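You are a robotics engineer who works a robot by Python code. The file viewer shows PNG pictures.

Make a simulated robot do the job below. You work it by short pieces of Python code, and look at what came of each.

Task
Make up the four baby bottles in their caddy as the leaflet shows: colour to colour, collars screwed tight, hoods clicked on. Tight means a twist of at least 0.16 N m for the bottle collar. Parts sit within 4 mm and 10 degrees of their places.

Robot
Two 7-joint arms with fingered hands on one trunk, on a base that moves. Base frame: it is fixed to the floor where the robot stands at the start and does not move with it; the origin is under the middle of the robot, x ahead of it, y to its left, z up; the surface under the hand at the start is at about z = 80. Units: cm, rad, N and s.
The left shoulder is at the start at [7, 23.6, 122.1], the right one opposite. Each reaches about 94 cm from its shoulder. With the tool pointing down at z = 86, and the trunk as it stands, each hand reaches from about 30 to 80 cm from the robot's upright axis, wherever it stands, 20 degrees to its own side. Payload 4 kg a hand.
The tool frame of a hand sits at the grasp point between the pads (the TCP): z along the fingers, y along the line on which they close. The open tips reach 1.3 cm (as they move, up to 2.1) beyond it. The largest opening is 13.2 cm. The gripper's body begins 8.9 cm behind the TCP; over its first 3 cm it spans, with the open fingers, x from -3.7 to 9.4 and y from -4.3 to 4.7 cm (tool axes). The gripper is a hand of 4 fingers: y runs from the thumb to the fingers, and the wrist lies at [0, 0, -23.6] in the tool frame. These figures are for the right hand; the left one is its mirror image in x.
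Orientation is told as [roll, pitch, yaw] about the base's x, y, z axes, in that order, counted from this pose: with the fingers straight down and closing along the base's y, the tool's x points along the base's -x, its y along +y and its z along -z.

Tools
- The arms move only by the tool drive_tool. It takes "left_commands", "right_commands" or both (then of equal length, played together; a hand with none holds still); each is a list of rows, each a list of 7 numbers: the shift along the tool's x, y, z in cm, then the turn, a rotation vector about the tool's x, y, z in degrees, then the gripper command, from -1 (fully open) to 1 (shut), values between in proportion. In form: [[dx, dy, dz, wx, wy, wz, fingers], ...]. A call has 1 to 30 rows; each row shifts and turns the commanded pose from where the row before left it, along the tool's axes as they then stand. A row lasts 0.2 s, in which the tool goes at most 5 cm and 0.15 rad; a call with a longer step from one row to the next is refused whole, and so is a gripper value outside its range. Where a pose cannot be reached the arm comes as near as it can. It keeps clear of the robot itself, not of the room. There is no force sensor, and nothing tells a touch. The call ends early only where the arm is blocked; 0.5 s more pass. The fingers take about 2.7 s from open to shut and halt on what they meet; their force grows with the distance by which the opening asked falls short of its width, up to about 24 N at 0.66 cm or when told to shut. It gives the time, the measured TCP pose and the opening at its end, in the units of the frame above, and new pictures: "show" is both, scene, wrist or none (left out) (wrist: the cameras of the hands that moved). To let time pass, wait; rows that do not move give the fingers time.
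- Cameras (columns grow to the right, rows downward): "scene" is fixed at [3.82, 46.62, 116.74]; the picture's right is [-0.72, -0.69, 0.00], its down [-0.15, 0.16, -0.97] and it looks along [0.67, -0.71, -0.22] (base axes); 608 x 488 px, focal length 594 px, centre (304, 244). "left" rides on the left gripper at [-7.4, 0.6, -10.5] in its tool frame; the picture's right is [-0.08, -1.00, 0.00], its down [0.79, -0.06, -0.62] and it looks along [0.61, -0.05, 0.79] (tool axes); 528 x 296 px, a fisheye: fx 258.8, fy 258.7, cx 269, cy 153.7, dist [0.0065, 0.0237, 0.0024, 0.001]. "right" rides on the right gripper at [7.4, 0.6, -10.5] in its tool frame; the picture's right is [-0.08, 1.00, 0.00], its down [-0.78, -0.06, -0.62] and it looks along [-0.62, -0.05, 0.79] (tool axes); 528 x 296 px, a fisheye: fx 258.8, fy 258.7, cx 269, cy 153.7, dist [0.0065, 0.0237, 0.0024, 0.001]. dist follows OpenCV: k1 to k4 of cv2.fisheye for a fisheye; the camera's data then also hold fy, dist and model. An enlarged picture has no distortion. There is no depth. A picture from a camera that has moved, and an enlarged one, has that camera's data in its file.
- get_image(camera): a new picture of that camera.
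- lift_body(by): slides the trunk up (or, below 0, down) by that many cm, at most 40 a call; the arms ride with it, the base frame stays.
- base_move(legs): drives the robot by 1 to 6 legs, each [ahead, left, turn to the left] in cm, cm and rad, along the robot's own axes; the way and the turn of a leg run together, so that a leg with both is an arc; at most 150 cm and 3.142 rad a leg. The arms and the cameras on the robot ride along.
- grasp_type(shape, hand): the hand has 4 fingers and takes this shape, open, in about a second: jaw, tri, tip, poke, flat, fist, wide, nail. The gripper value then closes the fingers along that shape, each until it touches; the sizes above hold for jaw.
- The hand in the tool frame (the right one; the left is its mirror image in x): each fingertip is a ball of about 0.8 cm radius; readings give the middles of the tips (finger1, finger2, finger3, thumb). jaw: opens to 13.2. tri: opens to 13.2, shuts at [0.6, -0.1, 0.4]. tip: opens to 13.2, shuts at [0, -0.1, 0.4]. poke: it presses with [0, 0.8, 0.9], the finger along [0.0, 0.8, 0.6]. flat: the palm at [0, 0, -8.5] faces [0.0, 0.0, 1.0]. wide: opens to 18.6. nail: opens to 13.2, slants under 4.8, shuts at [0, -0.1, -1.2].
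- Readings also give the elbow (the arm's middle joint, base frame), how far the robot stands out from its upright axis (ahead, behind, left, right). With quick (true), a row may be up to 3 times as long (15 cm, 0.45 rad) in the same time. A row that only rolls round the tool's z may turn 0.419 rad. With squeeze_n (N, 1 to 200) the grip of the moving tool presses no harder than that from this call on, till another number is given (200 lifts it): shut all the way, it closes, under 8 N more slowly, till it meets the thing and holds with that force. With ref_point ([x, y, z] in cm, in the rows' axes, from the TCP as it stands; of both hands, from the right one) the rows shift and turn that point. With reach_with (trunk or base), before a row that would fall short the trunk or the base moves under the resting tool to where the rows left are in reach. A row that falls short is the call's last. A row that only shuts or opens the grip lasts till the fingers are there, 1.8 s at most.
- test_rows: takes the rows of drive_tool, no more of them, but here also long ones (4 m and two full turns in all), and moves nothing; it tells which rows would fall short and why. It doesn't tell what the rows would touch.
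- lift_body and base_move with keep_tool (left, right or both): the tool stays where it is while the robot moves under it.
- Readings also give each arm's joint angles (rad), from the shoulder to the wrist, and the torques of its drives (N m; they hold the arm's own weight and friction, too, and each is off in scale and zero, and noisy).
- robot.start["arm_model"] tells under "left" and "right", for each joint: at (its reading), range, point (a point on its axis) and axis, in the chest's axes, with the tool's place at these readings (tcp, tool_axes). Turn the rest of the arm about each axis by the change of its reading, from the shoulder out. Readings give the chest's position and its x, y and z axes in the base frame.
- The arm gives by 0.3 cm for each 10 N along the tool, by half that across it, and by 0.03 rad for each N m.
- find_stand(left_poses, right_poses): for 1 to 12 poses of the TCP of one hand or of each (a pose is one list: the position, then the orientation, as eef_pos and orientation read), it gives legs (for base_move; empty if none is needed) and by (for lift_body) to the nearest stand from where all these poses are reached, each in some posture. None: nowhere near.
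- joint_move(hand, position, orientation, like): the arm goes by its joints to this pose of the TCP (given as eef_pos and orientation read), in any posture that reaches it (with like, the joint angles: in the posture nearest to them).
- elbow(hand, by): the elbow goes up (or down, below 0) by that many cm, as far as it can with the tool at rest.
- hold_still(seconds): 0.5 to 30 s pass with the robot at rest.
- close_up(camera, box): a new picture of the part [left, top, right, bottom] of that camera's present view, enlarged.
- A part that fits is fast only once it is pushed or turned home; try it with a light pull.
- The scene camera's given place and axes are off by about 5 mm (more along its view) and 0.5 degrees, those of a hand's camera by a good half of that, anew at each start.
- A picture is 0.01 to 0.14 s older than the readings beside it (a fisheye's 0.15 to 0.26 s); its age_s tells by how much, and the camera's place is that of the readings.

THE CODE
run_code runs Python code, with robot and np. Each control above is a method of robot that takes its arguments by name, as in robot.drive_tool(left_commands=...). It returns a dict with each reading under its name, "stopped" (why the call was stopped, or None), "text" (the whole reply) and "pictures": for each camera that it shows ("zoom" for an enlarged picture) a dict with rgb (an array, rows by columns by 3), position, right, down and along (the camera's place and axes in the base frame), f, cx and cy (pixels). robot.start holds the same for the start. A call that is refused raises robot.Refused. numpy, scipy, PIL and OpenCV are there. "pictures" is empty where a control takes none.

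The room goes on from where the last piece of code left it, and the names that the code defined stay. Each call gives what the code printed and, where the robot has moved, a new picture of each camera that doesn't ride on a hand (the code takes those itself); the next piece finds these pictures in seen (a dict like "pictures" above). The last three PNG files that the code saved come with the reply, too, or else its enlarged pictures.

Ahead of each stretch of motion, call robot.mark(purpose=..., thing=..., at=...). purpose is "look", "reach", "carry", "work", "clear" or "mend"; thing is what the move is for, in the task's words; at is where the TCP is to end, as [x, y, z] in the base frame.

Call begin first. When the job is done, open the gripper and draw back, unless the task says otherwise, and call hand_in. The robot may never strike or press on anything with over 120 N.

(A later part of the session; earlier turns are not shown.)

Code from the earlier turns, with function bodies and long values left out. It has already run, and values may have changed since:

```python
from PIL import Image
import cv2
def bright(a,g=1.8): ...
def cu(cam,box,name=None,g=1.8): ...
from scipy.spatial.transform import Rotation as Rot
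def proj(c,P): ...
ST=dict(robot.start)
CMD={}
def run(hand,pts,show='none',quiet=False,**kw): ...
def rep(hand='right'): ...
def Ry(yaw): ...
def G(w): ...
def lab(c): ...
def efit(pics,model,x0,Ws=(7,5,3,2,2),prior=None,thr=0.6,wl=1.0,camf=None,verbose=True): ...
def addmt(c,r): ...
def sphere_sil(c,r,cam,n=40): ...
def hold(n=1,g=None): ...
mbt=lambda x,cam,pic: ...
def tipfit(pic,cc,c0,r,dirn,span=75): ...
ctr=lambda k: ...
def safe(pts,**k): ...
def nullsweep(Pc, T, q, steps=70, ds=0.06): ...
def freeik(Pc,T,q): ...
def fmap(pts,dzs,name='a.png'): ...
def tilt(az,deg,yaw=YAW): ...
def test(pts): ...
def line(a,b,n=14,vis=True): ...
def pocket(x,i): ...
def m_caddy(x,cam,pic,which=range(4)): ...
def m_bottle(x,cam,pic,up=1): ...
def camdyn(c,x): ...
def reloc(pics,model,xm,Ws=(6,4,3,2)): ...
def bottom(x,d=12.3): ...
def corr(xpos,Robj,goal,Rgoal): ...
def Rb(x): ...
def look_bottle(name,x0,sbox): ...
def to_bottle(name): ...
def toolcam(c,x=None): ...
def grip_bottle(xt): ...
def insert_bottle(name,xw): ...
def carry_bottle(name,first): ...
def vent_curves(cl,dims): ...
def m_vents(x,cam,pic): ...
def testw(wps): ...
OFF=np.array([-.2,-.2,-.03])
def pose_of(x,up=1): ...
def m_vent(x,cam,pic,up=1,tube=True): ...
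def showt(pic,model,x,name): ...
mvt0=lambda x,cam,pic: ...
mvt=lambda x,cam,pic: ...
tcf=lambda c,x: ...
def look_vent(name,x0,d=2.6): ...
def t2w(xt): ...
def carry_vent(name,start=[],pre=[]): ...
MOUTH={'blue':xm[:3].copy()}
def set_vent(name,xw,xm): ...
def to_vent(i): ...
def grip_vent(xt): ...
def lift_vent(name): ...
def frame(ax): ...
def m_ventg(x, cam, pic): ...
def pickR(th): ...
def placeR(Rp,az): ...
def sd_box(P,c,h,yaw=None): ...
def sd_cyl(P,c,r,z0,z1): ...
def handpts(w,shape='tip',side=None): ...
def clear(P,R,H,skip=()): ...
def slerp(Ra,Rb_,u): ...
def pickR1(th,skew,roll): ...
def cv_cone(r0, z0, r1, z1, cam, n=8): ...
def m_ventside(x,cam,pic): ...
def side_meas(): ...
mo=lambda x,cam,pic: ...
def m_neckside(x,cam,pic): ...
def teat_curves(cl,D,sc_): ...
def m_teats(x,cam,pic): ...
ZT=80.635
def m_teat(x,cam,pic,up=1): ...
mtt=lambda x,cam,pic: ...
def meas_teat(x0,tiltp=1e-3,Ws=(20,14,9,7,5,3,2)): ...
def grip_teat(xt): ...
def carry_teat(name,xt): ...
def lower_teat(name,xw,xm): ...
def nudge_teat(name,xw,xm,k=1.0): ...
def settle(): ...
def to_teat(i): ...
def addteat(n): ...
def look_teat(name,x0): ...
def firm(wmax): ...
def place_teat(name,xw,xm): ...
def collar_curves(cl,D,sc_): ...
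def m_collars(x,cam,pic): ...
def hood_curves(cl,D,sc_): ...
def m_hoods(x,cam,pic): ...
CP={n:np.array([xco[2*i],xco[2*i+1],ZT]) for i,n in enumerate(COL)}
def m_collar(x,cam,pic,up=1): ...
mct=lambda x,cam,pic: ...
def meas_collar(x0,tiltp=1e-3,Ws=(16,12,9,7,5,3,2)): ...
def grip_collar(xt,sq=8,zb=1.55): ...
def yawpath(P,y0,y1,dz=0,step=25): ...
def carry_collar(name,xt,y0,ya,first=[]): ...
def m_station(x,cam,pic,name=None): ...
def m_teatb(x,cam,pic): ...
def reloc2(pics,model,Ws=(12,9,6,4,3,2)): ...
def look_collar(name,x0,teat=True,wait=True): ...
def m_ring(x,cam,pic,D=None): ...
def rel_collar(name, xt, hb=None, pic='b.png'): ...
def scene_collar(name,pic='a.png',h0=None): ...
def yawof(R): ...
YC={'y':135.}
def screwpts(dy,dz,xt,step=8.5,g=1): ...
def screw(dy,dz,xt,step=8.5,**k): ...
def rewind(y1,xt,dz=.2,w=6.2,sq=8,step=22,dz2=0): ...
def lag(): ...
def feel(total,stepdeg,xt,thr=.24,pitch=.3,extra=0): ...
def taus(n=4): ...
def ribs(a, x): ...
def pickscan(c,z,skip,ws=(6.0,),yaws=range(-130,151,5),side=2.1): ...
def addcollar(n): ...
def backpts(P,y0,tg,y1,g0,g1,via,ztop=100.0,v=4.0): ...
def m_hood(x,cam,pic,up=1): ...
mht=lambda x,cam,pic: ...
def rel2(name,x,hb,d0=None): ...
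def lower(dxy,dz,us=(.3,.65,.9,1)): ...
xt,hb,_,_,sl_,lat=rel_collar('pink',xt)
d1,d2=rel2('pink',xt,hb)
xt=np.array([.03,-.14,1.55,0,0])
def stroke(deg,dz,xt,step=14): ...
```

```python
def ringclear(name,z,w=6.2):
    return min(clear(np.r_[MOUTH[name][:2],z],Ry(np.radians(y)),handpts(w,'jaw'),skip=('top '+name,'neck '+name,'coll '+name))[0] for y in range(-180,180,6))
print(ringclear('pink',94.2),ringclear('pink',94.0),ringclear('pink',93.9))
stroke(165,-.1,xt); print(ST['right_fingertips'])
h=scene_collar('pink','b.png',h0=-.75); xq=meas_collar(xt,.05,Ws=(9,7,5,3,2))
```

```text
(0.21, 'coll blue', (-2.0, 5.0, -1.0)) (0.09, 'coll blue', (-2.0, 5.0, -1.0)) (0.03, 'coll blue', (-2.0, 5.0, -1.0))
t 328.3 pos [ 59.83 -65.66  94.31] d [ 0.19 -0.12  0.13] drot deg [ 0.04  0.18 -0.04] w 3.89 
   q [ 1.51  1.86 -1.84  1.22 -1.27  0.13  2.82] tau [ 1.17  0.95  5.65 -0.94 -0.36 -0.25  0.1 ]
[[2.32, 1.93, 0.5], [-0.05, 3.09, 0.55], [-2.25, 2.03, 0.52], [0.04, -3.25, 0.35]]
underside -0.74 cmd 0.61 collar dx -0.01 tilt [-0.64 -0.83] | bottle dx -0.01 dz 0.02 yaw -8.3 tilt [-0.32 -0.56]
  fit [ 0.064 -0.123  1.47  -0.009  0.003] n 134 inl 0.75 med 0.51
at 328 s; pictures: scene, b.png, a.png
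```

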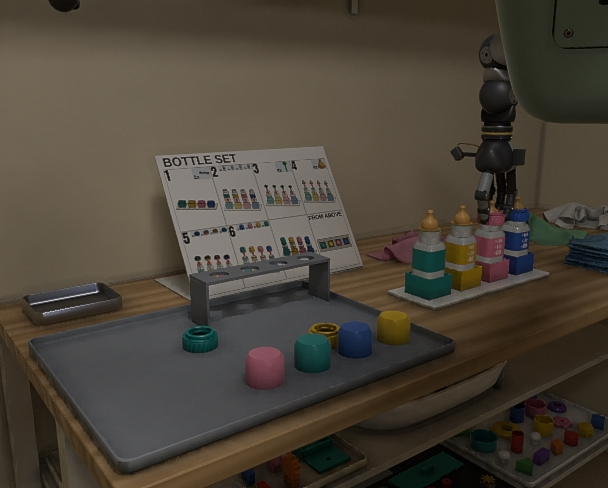

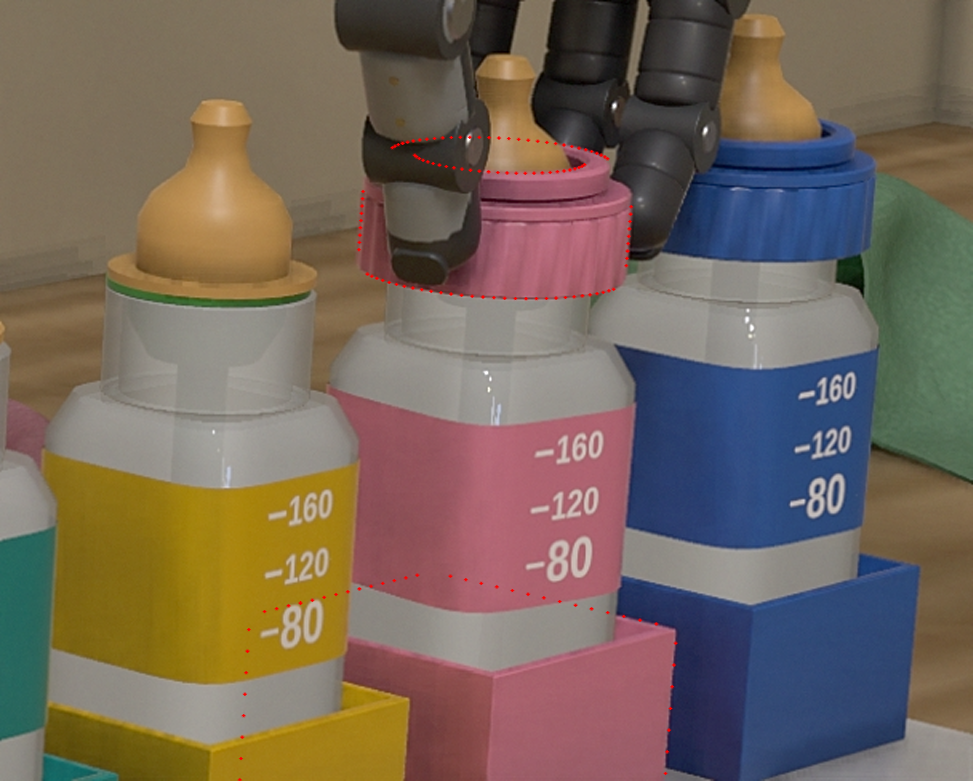

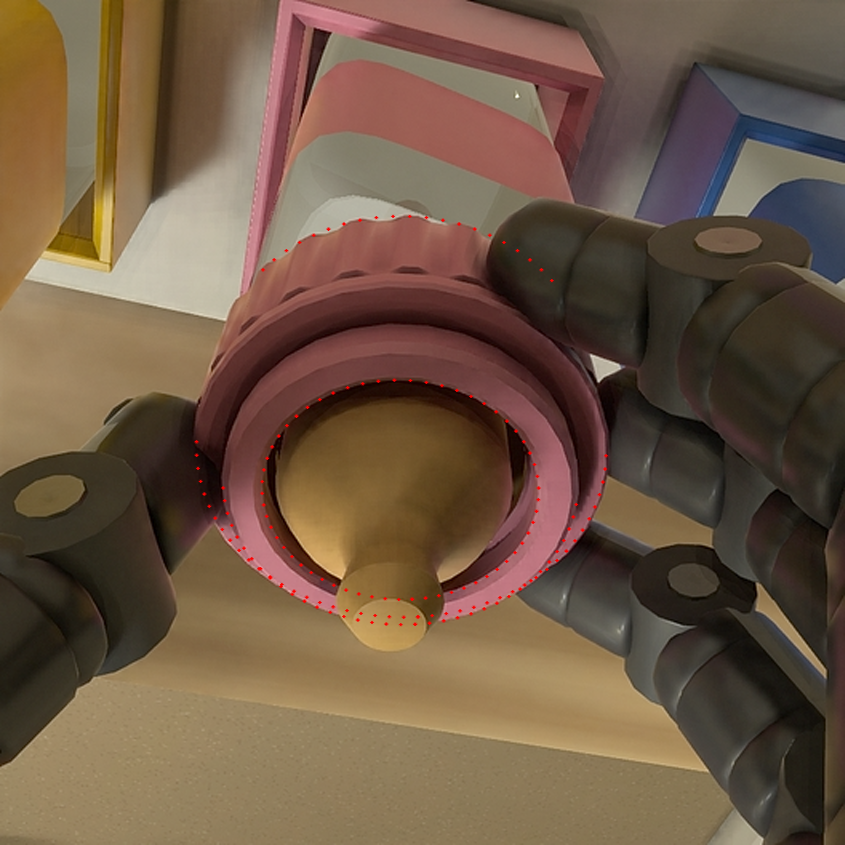

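```python
def rewind(y1,xt,zc,w=6.1,sq=8,step=22,lift=.7):
    # zc: commanded height of the new grip
    P,R=CMD['right']; o=np.r_[xt[:2],0]; C=P+R@o; g=G(w); y0=YC['y']; P1=P+[0,0,.12]
    R2=Ry(np.radians(y1)); P2=np.r_[(C-R2@np.r_[.08,-.12,0])[:2],zc]
    pts=[(P1,R,1),(P1,R,g)]
    n=int(np.ceil(abs(y1-y0)/step)); wts=np.array([.25]+[1]*n+[.25]); us=np.cumsum(wts)/wts.sum(); m=len(us)
    for k,u in enumerate(us):
        up=lift*min(1,(k+1)*.6,(m-1-k)*.6)
        pts.append((P1+(P2-P1)*u+[0,0,up],Ry(np.radians(y0+(y1-y0)*u)),g))
    pts+=[(P2,R2,g)]+[(P2,R2,1)]*4
    try: r=safe(pts,squeeze_n=sq)
    except robot.Refused as e: print('refused',e); raise
    YC['y']=y1; print(r['right_fingertips'])
rewind(145,xt,94.17)
h=scene_collar('pink','b.png',h0=-.75); xq=meas_collar(xt,.05,Ws=(9,7,5,3,2))
```

```text
refused row 4 steps farther than a row can; nothing moved
Traceback (most recent call last):
  File "code129", line 15, in <module>
    rewind(145,xt,94.17)
    ~~~~~~^^^^^^^^^^^^^^
  File "code129", line 12, in rewind
    try: r=safe(pts,squeeze_n=sq)
           ~~~~^^^^^^^^^^^^^^^^^^
  File "code30", line 10, in safe
    return run('right',pts,**k)
  File "code13", line 42, in run
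    r=robot.drive_tool(**{hand+'_commands':mkrows(hand,ch)},show=show,**kw)
Refused: row 4 steps farther than a row can; nothing moved
at 328 s; pictures: scene
```

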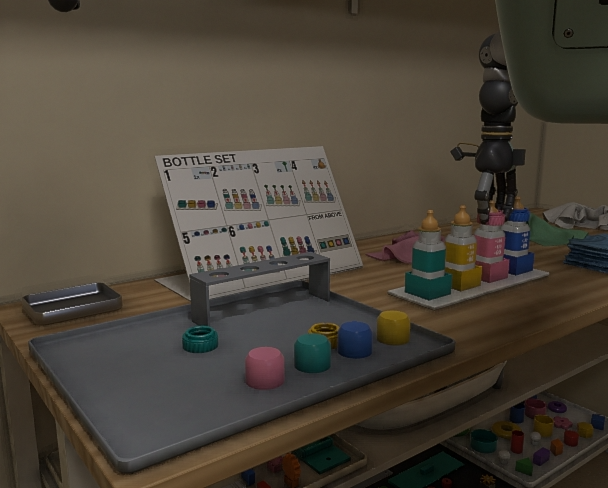

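```python
def rewind(y1,xt,zc,w=6.1,sq=8,step=22,lift=.7):
    P,R=CMD['right']; o=np.r_[xt[:2],0]; C=P+R@o; g=G(w); y0=YC['y']; P1=P+[0,0,.12]
    R2=Ry(np.radians(y1)); P2=np.r_[(C-R2@np.r_[.08,-.12,0])[:2],zc]; Pm=(P1+P2)/2+[0,0,lift]
    pts=[(P1,R,1),(P1,R,g),(Pm,Ry(np.radians(y0+7)),g)]
    n=int(np.ceil((y1-y0-15)/step))
    pts+=[(Pm,Ry(np.radians(y0+7+(y1-y0-15)*k/n)),g) for k in range(1,n+1)]
    pts+=[((Pm+P2)/2,Ry(np.radians(y1-1)),g),(P2,R2,g)]+[(P2,R2,1)]*4
    r=safe(pts,squeeze_n=sq); YC['y']=y1; print(r['right_fingertips'])
rewind(145,xt,94.17)
h=scene_collar('pink','b.png',h0=-.75); xq=meas_collar(xt,.05,Ws=(9,7,5,3,2))
```

```text
t 335.2 pos [ 59.31 -65.7   94.17] d [-0.21 -0.25  0.  ] drot deg [0.32 0.26 0.07] w 4.19 
   q [ 0.52  1.89 -1.34  1.36 -0.83  0.43 -2.48] tau [ 2.61 19.18  5.06 -3.8   0.25 -0.33  0.12]
[[2.32, 2.29, 0.49], [-0.05, 3.09, 0.55], [-2.3, 1.83, 0.51], [0.04, -3.42, 0.31]]
underside -0.73 cmd 0.60 collar dx 0.10 tilt [-0.59 -0.35] | bottle dx 0.11 dz 0.02 yaw -7.3 tilt [-0.31 -0.  ]
  fit [ 0.206 -0.253  1.483  0.055  0.029] n 103 inl 0.71 med 0.56
at 335 s; pictures: scene, b.png, a.png
```

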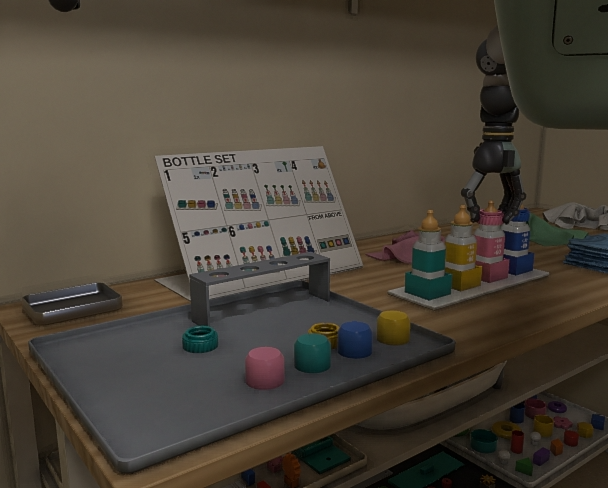

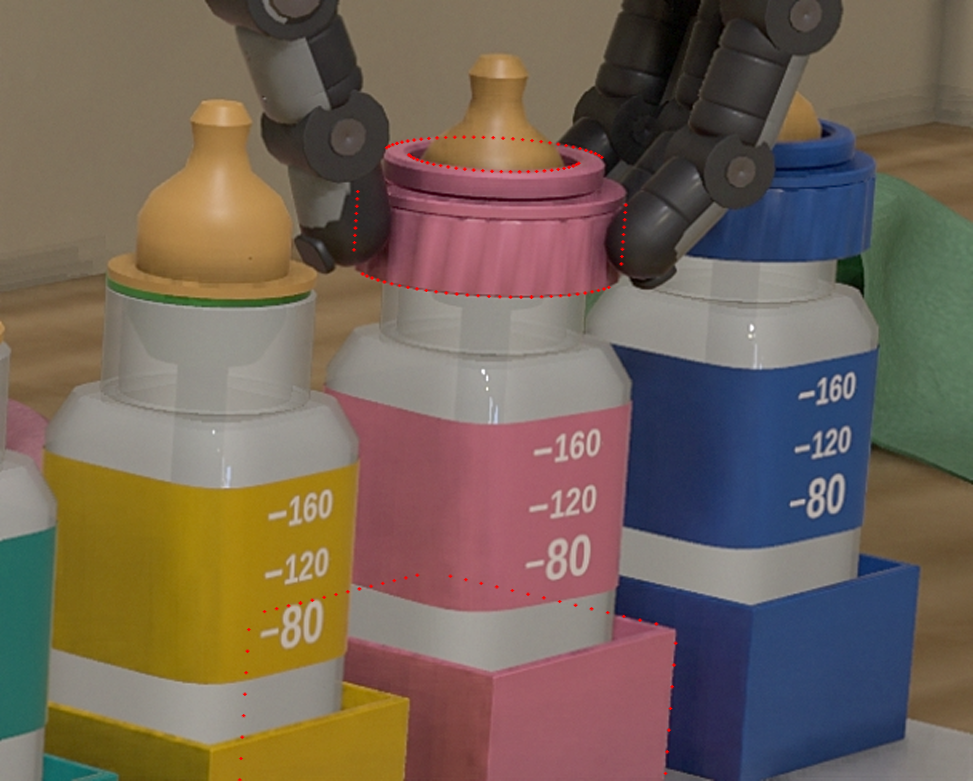

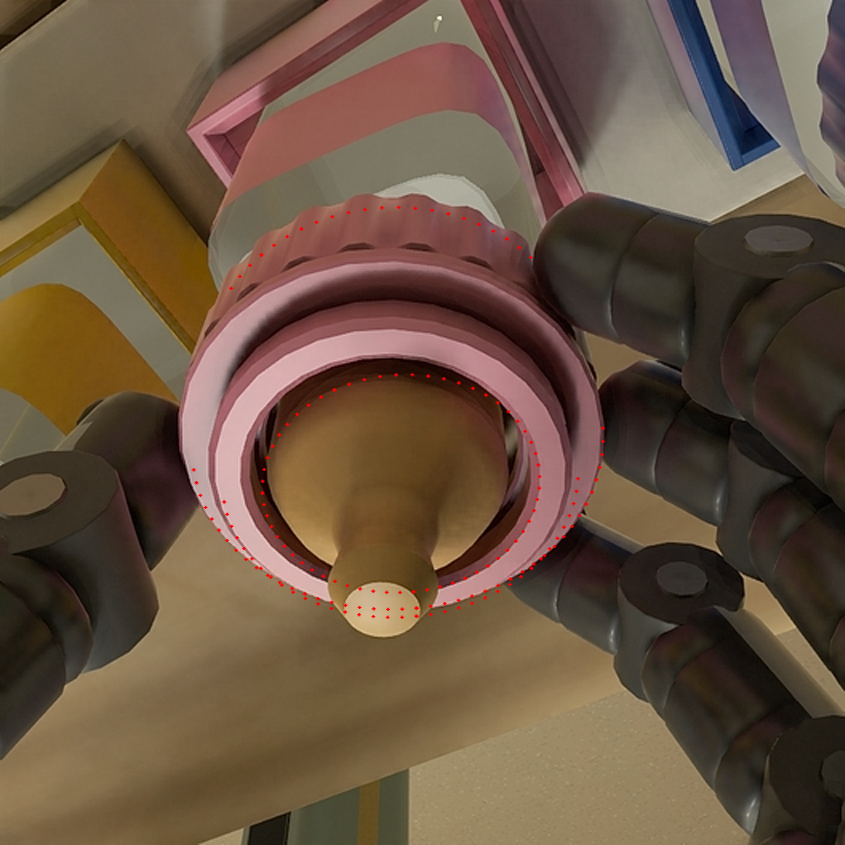

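```python
def meas_ring(x0,name='a.png'):
    a=cu('right',[170,40,370,230]); cc=toolcam(a); g=cv2.GaussianBlur(a['rgb'].astype(np.float32),(0,0),1.5); gm=np.sqrt((cv2.Sobel(g,cv2.CV_32F,1,0)**2+cv2.Sobel(g,cv2.CV_32F,0,1)**2).sum(2))
    Q=np.concatenate([c[0][c[2]] for c in m_ring(np.r_[x0[:3],0,0],cc['position'],a)])
    def sc_(d):
        uv=proj(cc,Q+d).astype(np.float32); return np.sqrt(cv2.remap(gm,uv[:,:1]-.5,uv[:,1:]-.5,cv2.INTER_LINEAR)).mean()
    gr=np.arange(-.4,.41,.04); b=max((sc_(np.array([i,j,k])),i,j,k) for i in gr for j in gr for k in(-.2,-.1,0,.1,.2))
    x=efit([a],m_ring,np.r_[x0[:3]+b[1:],0,0],camf=tcf,prior=[9,9,9,.01,.01],Ws=(5,3,2,2)); showt(a,m_ring,x,name); return x
xt=meas_ring(np.array([.1,-.15,1.45]))
def stroke(deg,dz,xt,Cn=None,step=14):
    P,R=CMD['right']; o=np.r_[xt[:2],0]; C=P+R@o; dC=np.zeros(3) if Cn is None else np.r_[np.array(Cn)[:2]-C[:2],0]
    for st in(step,11,8.5):
        n=int(np.ceil(deg/st)); w=np.array([.5]+[1]*(n-1)+[.5]); pts=[]
        for u in np.cumsum(w)/w.sum():
            Rk=Rot.from_rotvec([0,0,-np.radians(deg*u)]).as_matrix()@R; pts.append((C+dC*min(1,u*deg/100)+[0,0,dz*u]-Rk@o,Rk,1))
        try: safe(pts); break
        except robot.Refused as e: print(st,'refused')
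    else: raise Exception('no')
    YC['y']-=deg; TOT[0]+=deg; print('total',TOT[0],'yaw',YC['y'])
TOT=[315.]
P,R=CMD['right']; print(P+R@np.r_[xt[:2],0])
```

```text
fit [ 0.389 -0.231  1.391 -0.    -0.009] n 151 inl 0.93 med 0.25
[ 59.98 -65.49  94.17]
at 335 s; pictures: a.png
```

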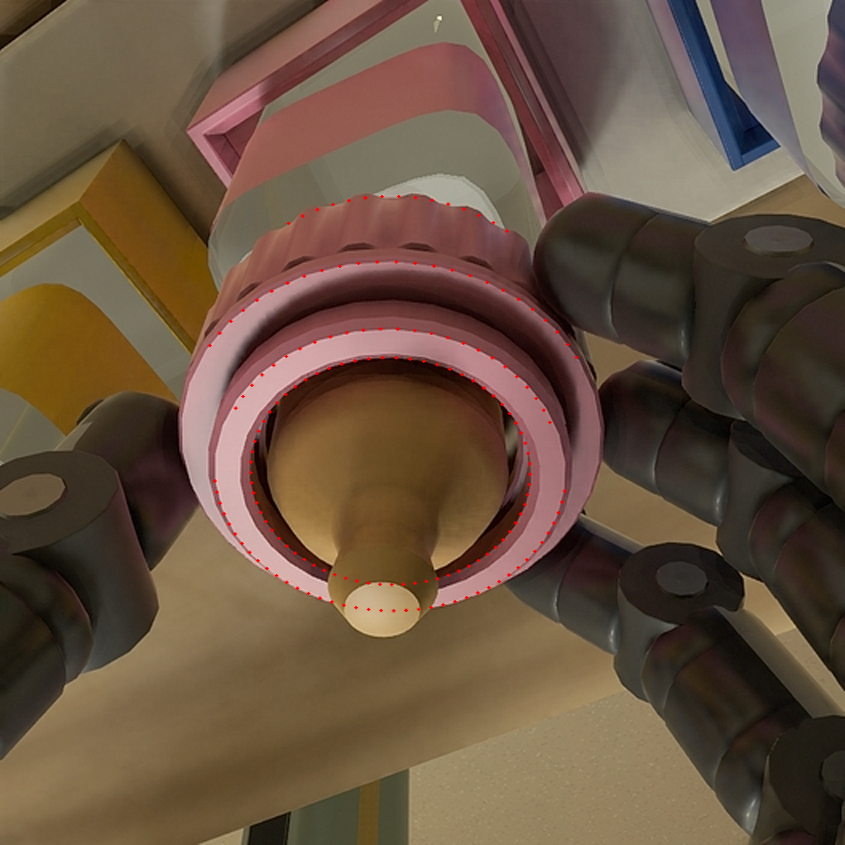

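```python
stroke(310,-.32,np.r_[xt[:2]*.85],Cn=[59.70,-65.43]); print(ST['right_fingertips'])
h=scene_collar('pink','b.png',h0=-.99); xt=meas_ring(xt)
```

```text
t 340.5 pos [ 59.42 -65.88  93.97] d [-0.01 -0.18  0.12] drot deg [ 0.07 -0.04 -0.01] w 4.12 
   q [ 1.47  1.87 -1.82  1.24 -1.24  0.14  2.65] tau [ 1.35  3.06  6.98 -0.85 -0.48 -0.29  0.09]
total 625.0 yaw -165
[[2.32, 2.29, 0.49], [0.05, 2.99, 0.49], [-2.3, 1.83, 0.51], [0.04, -3.42, 0.31]]
underside -0.97 cmd 0.28 collar dx 0.02 tilt [-0.57 -0.6 ] | bottle dx 0.02 dz 0.04 yaw -8.5 tilt [-0.35 -0.41]
  fit [ 0.5   -0.21   1.225 -0.006 -0.011] n 123 inl 0.72 med 0.51
at 340 s; pictures: scene, b.png, a.png
```

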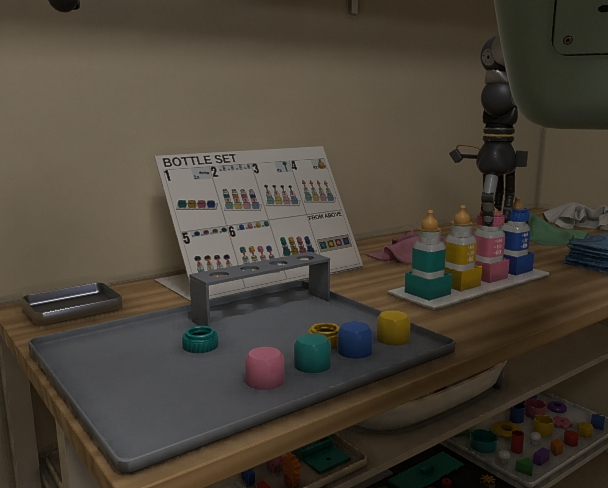

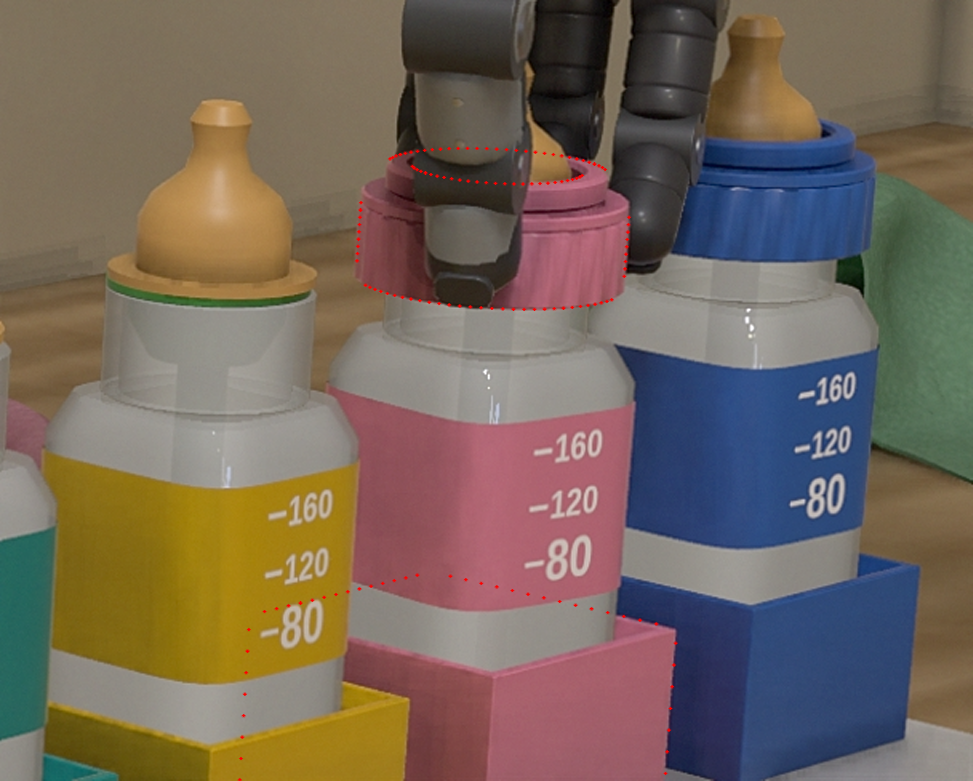

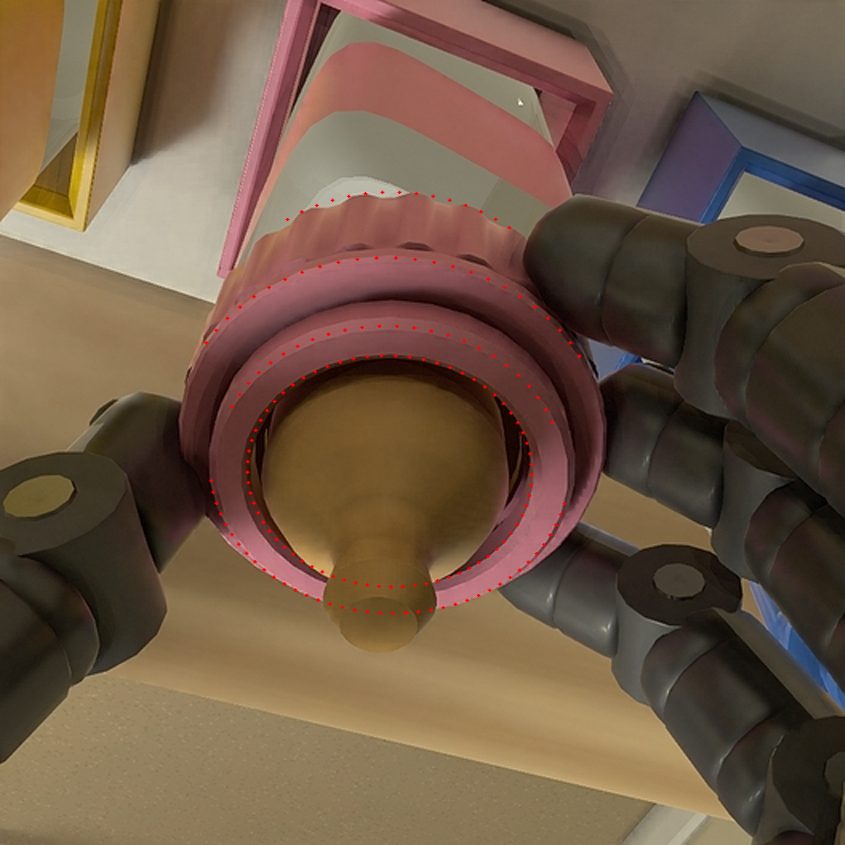

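```python
rewind(75,np.array([.33,-.2]),93.98)
xt=meas_ring(np.array([.15,-.15,1.42])); a0=cu('right',[170,40,370,230])
P,R=CMD['right']; print('C',P+R@np.r_[xt[:2],0])
stroke(55,-.1,xt[:2]*.85,Cn=[59.70,-65.45],step=11)
def tighten(xt,target=.37,maxdeg=75):
    done=0
    while done<maxdeg:
        t=ST['right_joint torques'][6]
        d=17 if t<.17 else (11 if t<.27 else 7)
        if TOT[0]>712: d=min(d,8)
        run('right',screwpts(-d,-.3*d/360,xt,step=6),quiet=True); YC['y']-=d; done+=d; TOT[0]+=d
        t=ST['right_joint torques'][6]; print('total %.0f yaw %.0f tau7 %.2f lag %.2f dz %.2f'%(TOT[0],YC['y'],t,lag(),ST['right_eef_pos'][2]-CMD['right'][0][2]))
        if t>=target: break
tighten(xt[:2]*.85,maxdeg=48)
a3=cu('right',[170,40,370,230])
im=np.vstack([bright(a['rgb'],1.8)[90:240] for a in(a0,a3)]); Image.fromarray(im).resize((im.shape[1]*2,im.shape[0]*2),Image.LANCZOS).save('c.png')
h=scene_collar('pink','b.png',h0=-1.08)
```

```text
t 346.8 pos [ 59.5  -65.43  94.08] d [-0.1  -0.11  0.1 ] drot deg [0.34 0.15 0.06] w 4.15 
   q [ 0.77  1.86 -1.47  1.33 -0.95  0.36 -1.34] tau [ 2.64 16.73  5.9  -2.87  0.17 -0.45  0.12]
[[2.25, 2.17, 0.55], [-0.01, 3.13, 0.49], [-2.32, 2.11, 0.47], [0.04, -3.42, 0.31]]
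  fit [ 0.263 -0.183  1.454 -0.005 -0.003] n 148 inl 0.82 med 0.51
C [ 59.71 -65.62  93.98]
t 348.4 pos [ 59.69 -65.43  93.97] d [-0.17 -0.15  0.09] drot deg [0.21 0.26 0.05] w 4.12 
   q [ 0.93  1.85 -1.54  1.3  -1.04  0.31 -0.43] tau [ 2.83 13.01  6.23 -3.05  0.33 -0.37  0.16]
total 680.0 yaw 20
total 697 yaw 3 tau7 0.16 lag -0.02 dz 0.07
total 714 yaw -14 tau7 0.24 lag 0.19 dz 0.28
total 722 yaw -22 tau7 0.29 lag 0.11 dz 0.27
total 729 yaw -29 tau7 0.36 lag 0.41 dz 0.13
underside -1.08 cmd 0.27 collar dx 0.03 tilt [-0.08 -0.05] | bottle dx 0.04 dz 0.03 yaw -9.2 tilt [-0.1  -0.15]
at 352 s; pictures: scene, a.png, c.png, b.png
```

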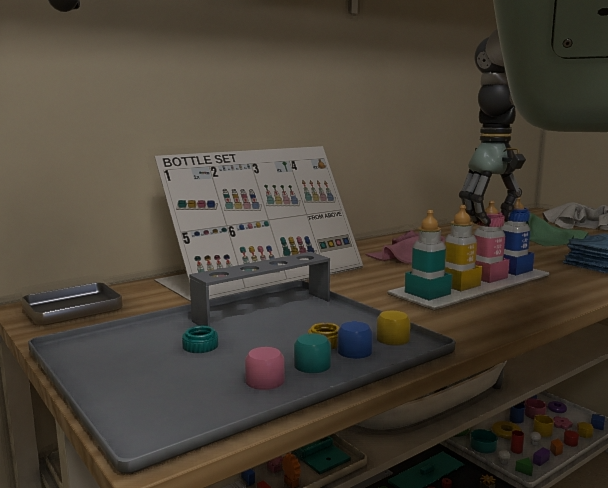

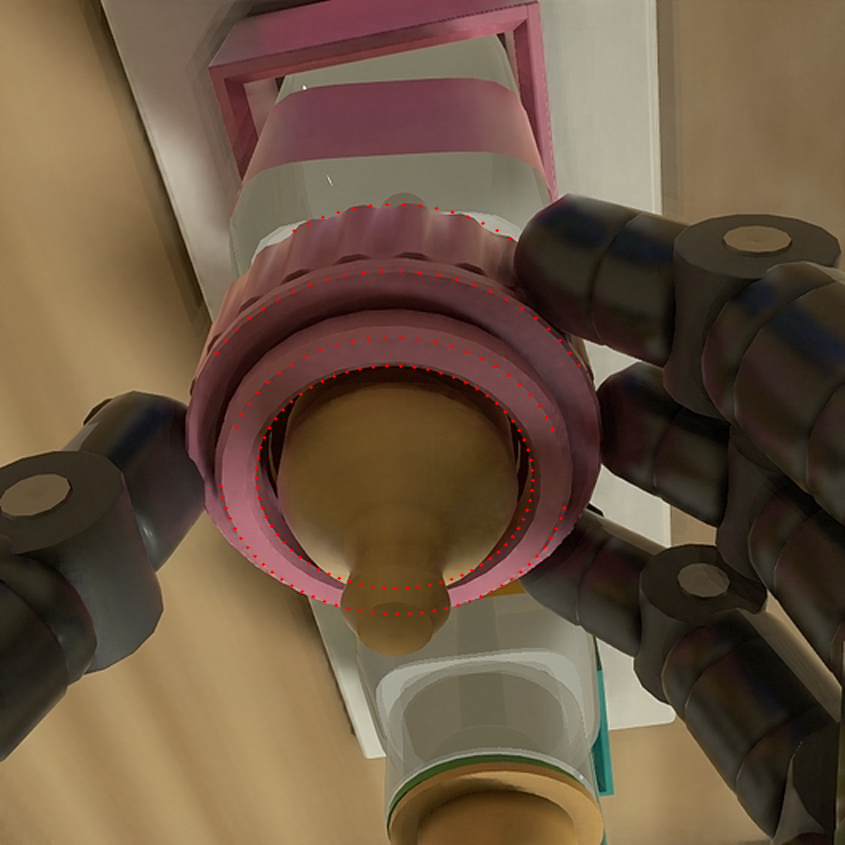

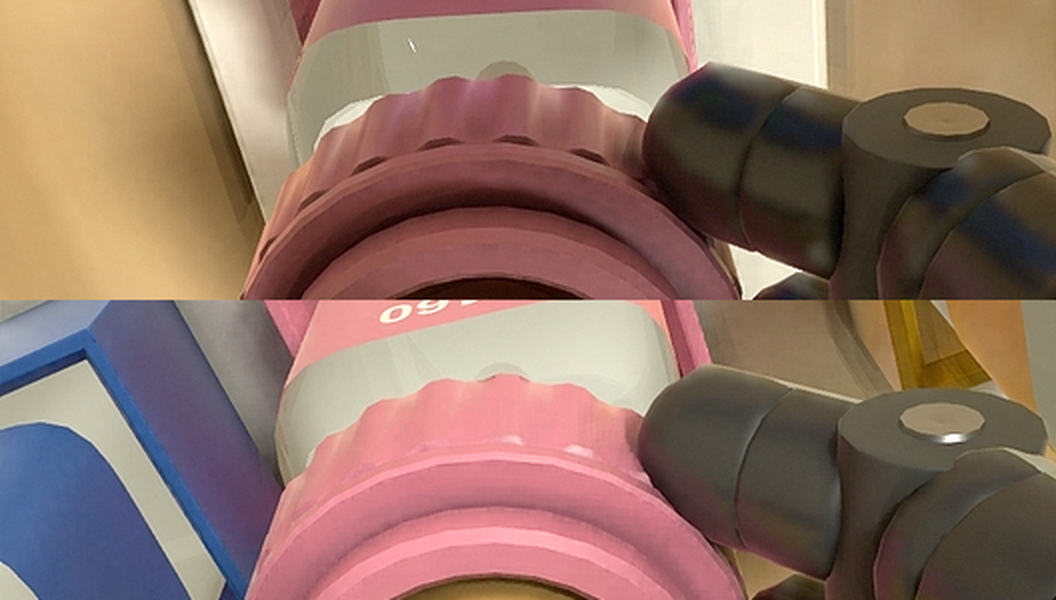

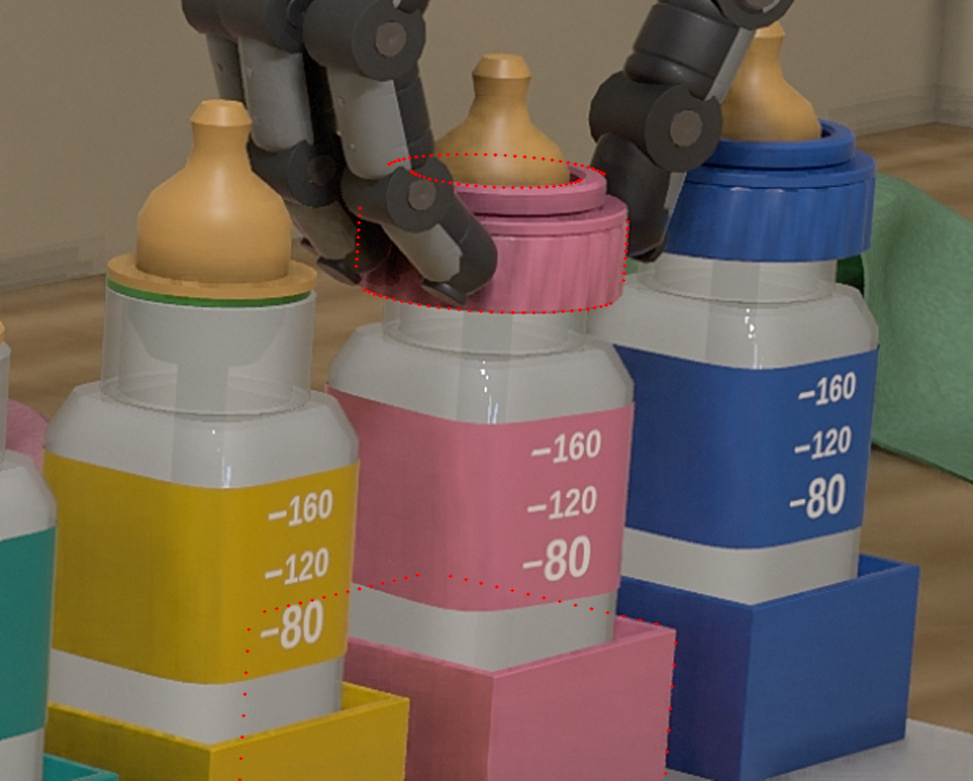

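```python
o=xt[:2]*.85
run('right',screwpts(-4,0,o,step=4),quiet=True); YC['y']-=4; print(ST['right_joint torques'][6],lag()); a3=cu('right',[170,40,370,230])
run('right',screwpts(10.5,.2,o,step=3.5),quiet=True); YC['y']+=10.5; settle(); rep()
a4=cu('right',[170,40,370,230])
im=np.vstack([bright(a['rgb'],1.5)[40:240] for a in(a3,a4)]); Image.fromarray(im).resize((im.shape[1]*2,im.shape[0]*2),Image.LANCZOS).save('c.png')
h=scene_collar('pink','b.png',h0=-1.0); addcollar('pink')
pickscan(CP['yellow'],ZT+1.45,('tray','table','collar yellow'),ws=(6.2,),yaws=range(-60,151,5))
```

```text
0.38 0.6848351524807786
t 353.5 pos [ 59.81 -65.55  94.25] d [-0.15 -0.1   0.21] drot deg [0.17 0.12 0.04] w 4.12 
   q [ 1.03  1.85 -1.58  1.28 -1.09  0.28  0.28] tau [ 2.43 11.93  6.73 -2.21  0.16 -0.31  0.05]
underside -0.87 cmd 0.47 collar dx -0.06 tilt [-0.31 -0.17] | bottle dx -0.03 dz 0.24 yaw -1.4 tilt [-0.25 -0.31]
-40 [(0.06, 'hood blue', (0.0, -5.0, -2.0))]
-35 [(0.44, 'hood blue', (0.0, -5.0, -2.0))]
-30 [(0.81, 'hood blue', (0.0, -4.0, -1.0))]
-25 [(0.82, 'hood teal', (2.0, 5.0, -2.0))]
-20 [(0.38, 'hood teal', (2.0, 5.0, -1.0))]
-15 [(-0.02, 'hood teal', (2.0, 5.0, -1.0))]
at 354 s; pictures: scene, c.png, b.png
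```

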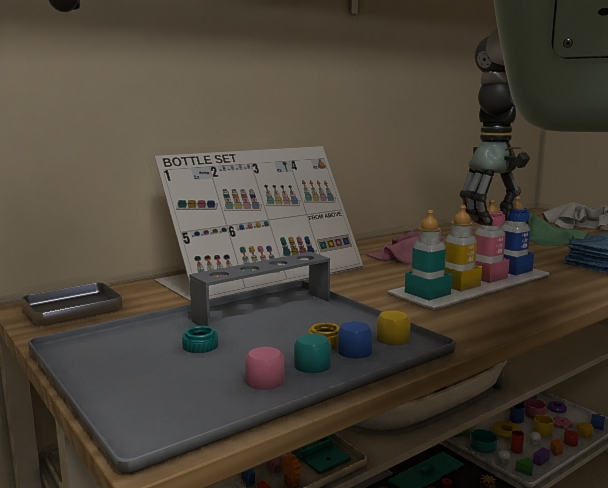

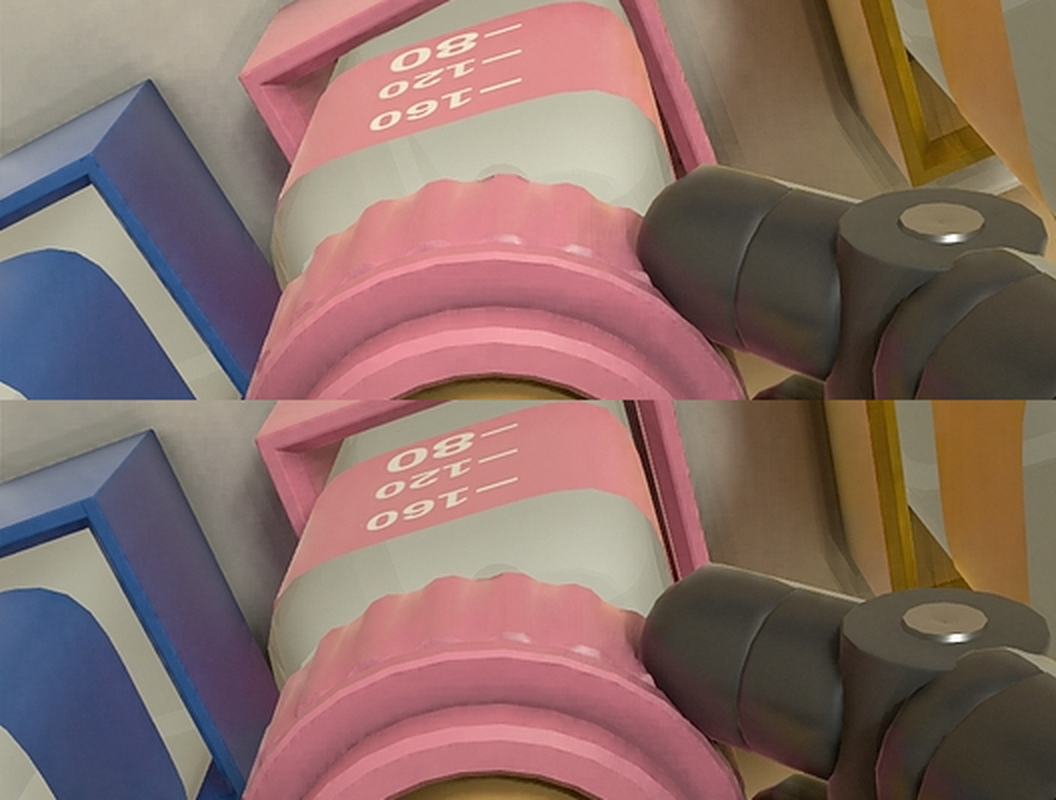

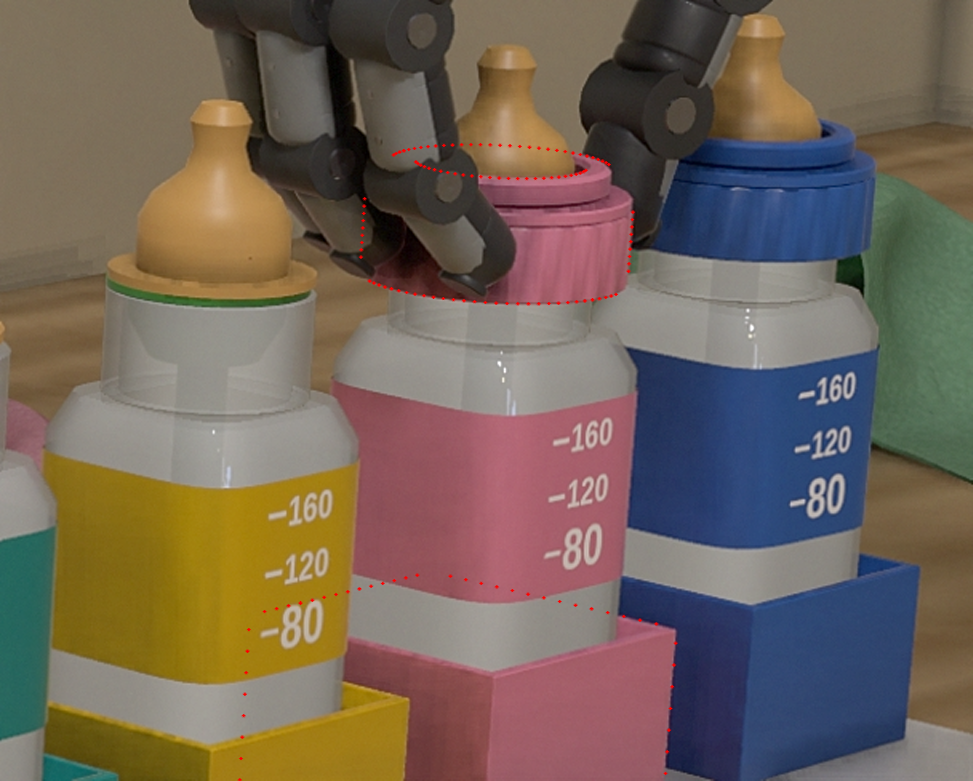

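```python
def leave_to(name_from,what,tg,yaw,g1,via,dz=-.24,w=6.1,ztop=100.6):
    P,R=CMD['right']; g=G(w); P1=P+[0,0,dz]
    pts=backpts(P1,YC['y'],tg,yaw,g,g1,via,ztop=ztop)
    c=min(clear(p_,R_,handpts(6.3,'jaw'),('tray','table'))[0] for p_,R_,_ in pts[3:]); print(c); assert c[0]>.5
    robot.mark(purpose='clear',thing=name_from,at=[P[0],P[1],100])
    run('right',[(P1,R,1),(P1,R,g)],quiet=True)
    robot.mark(purpose='reach',thing=what,at=[tg[0],tg[1],82.3]); safe(pts); settle(); YC['y']=yaw
leave_to('pink collar','yellow collar',CP['yellow']+OFF+[0,0,5.3],-27,G(6.2),[([65,-44,100.2],9,.5),([63.5,-28,94.5],7,.8)])
xt=meas_collar([0,0,5.4,0,0]); xr=meas_ring(xt,'c.png')
h=scene_collar('pink','b.png',h0=-1.08)
```

```text
(0.85, 'top teal', (0.0, -4.0, 0.0))
t 360.1 pos [ 61.18 -17.53  86.15] d [-0.14 -0.2   0.25] drot deg [ 0.26  0.13 -0.16] w 6.08 
   q [ 0.97  1.18 -1.41  2.02 -1.29 -0.37  1.63] tau [13.1   6.65  7.06  2.61  0.28 -0.33  0.05]
  fit [-0.135  0.254  5.272  0.    -0.   ] n 119 inl 0.80 med 0.40
  fit [-0.135  0.256  5.345  0.003 -0.004] n 152 inl 0.84 med 0.25
underside -1.08 cmd -7.66 collar dx 0.06 tilt [-0.49 -0.34] | bottle dx 0.08 dz 0.02 yaw -0.5 tilt [-0.16 -0.22]
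at 361 s; pictures: scene, a.png, c.png, b.png
```

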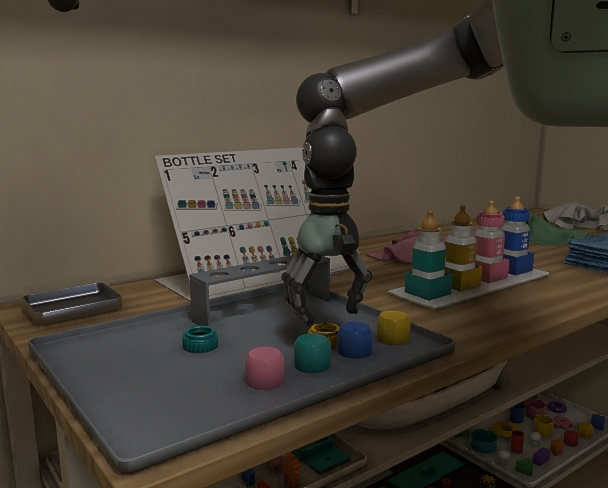

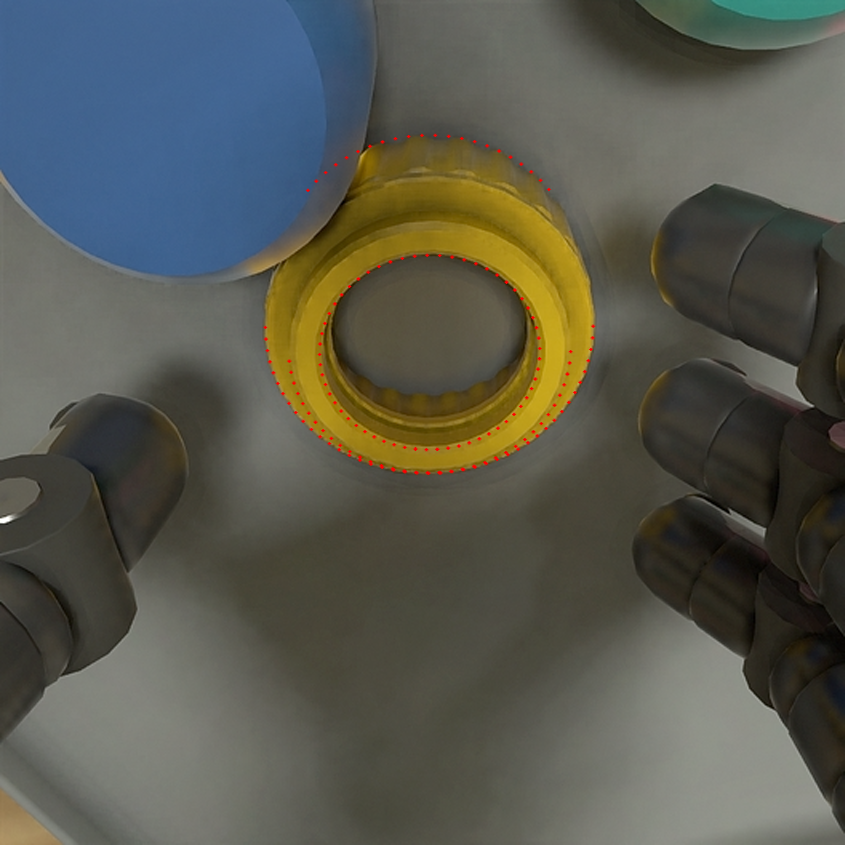

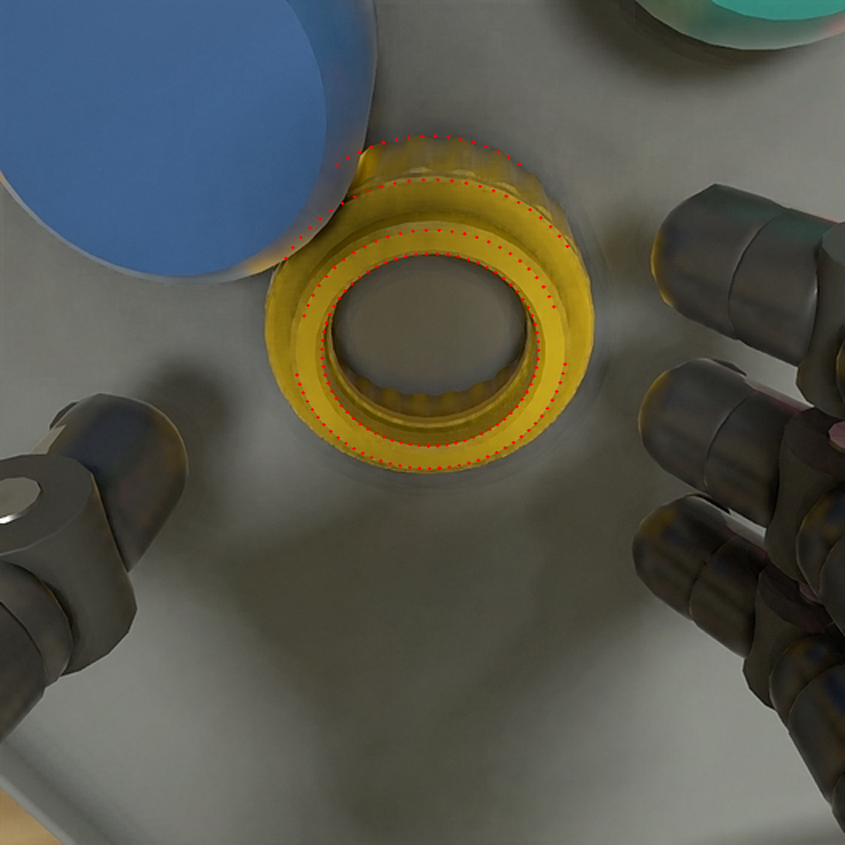

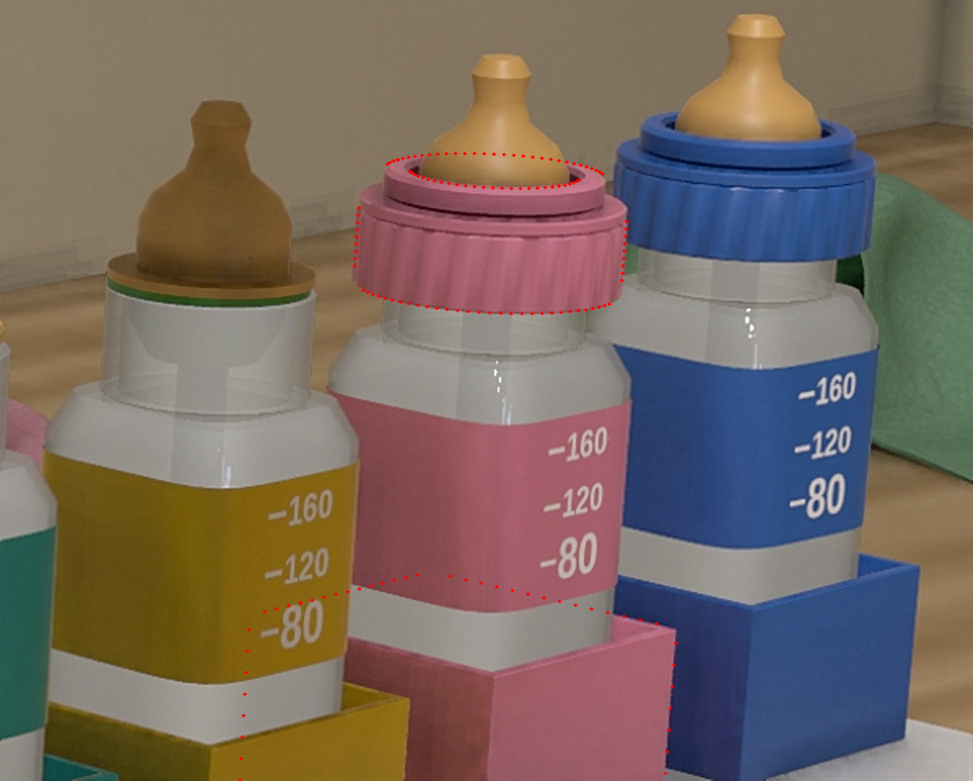

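```python
P,R=CMD['right']; xt[2]=P[2]-82.02+1.5
xt=grip_collar(xt-[.12,0,0,0,0],sq=8,zb=1.5); xr=meas_ring(xt,'c.png')
b=cu('scene',[270,290,430,400],'b.png')
```

```text
t 363.4 pos [ 61.65 -17.41  82.29] d [-0.03 -0.21  0.27] drot deg [-0.03 -0.05 -0.22] w 4.51 
   q [ 0.91  1.12 -1.44  1.93 -1.21 -0.41  1.56] tau [13.55  6.13  6.67  2.99  0.11 -0.3   0.11]
[[2.32, 2.23, 0.46], [-0.03, 3.55, 0.5], [-2.31, 2.38, 0.57], [0.02, -3.69, 0.32]]
  fit [-0.022 -0.136  1.734 -0.005 -0.02 ] n 118 inl 0.76 med 0.39
  fit [ 0.132 -0.134  1.573 -0.001 -0.004] n 164 inl 0.88 med 0.36
at 363 s; pictures: scene, a.png, c.png, b.png
```

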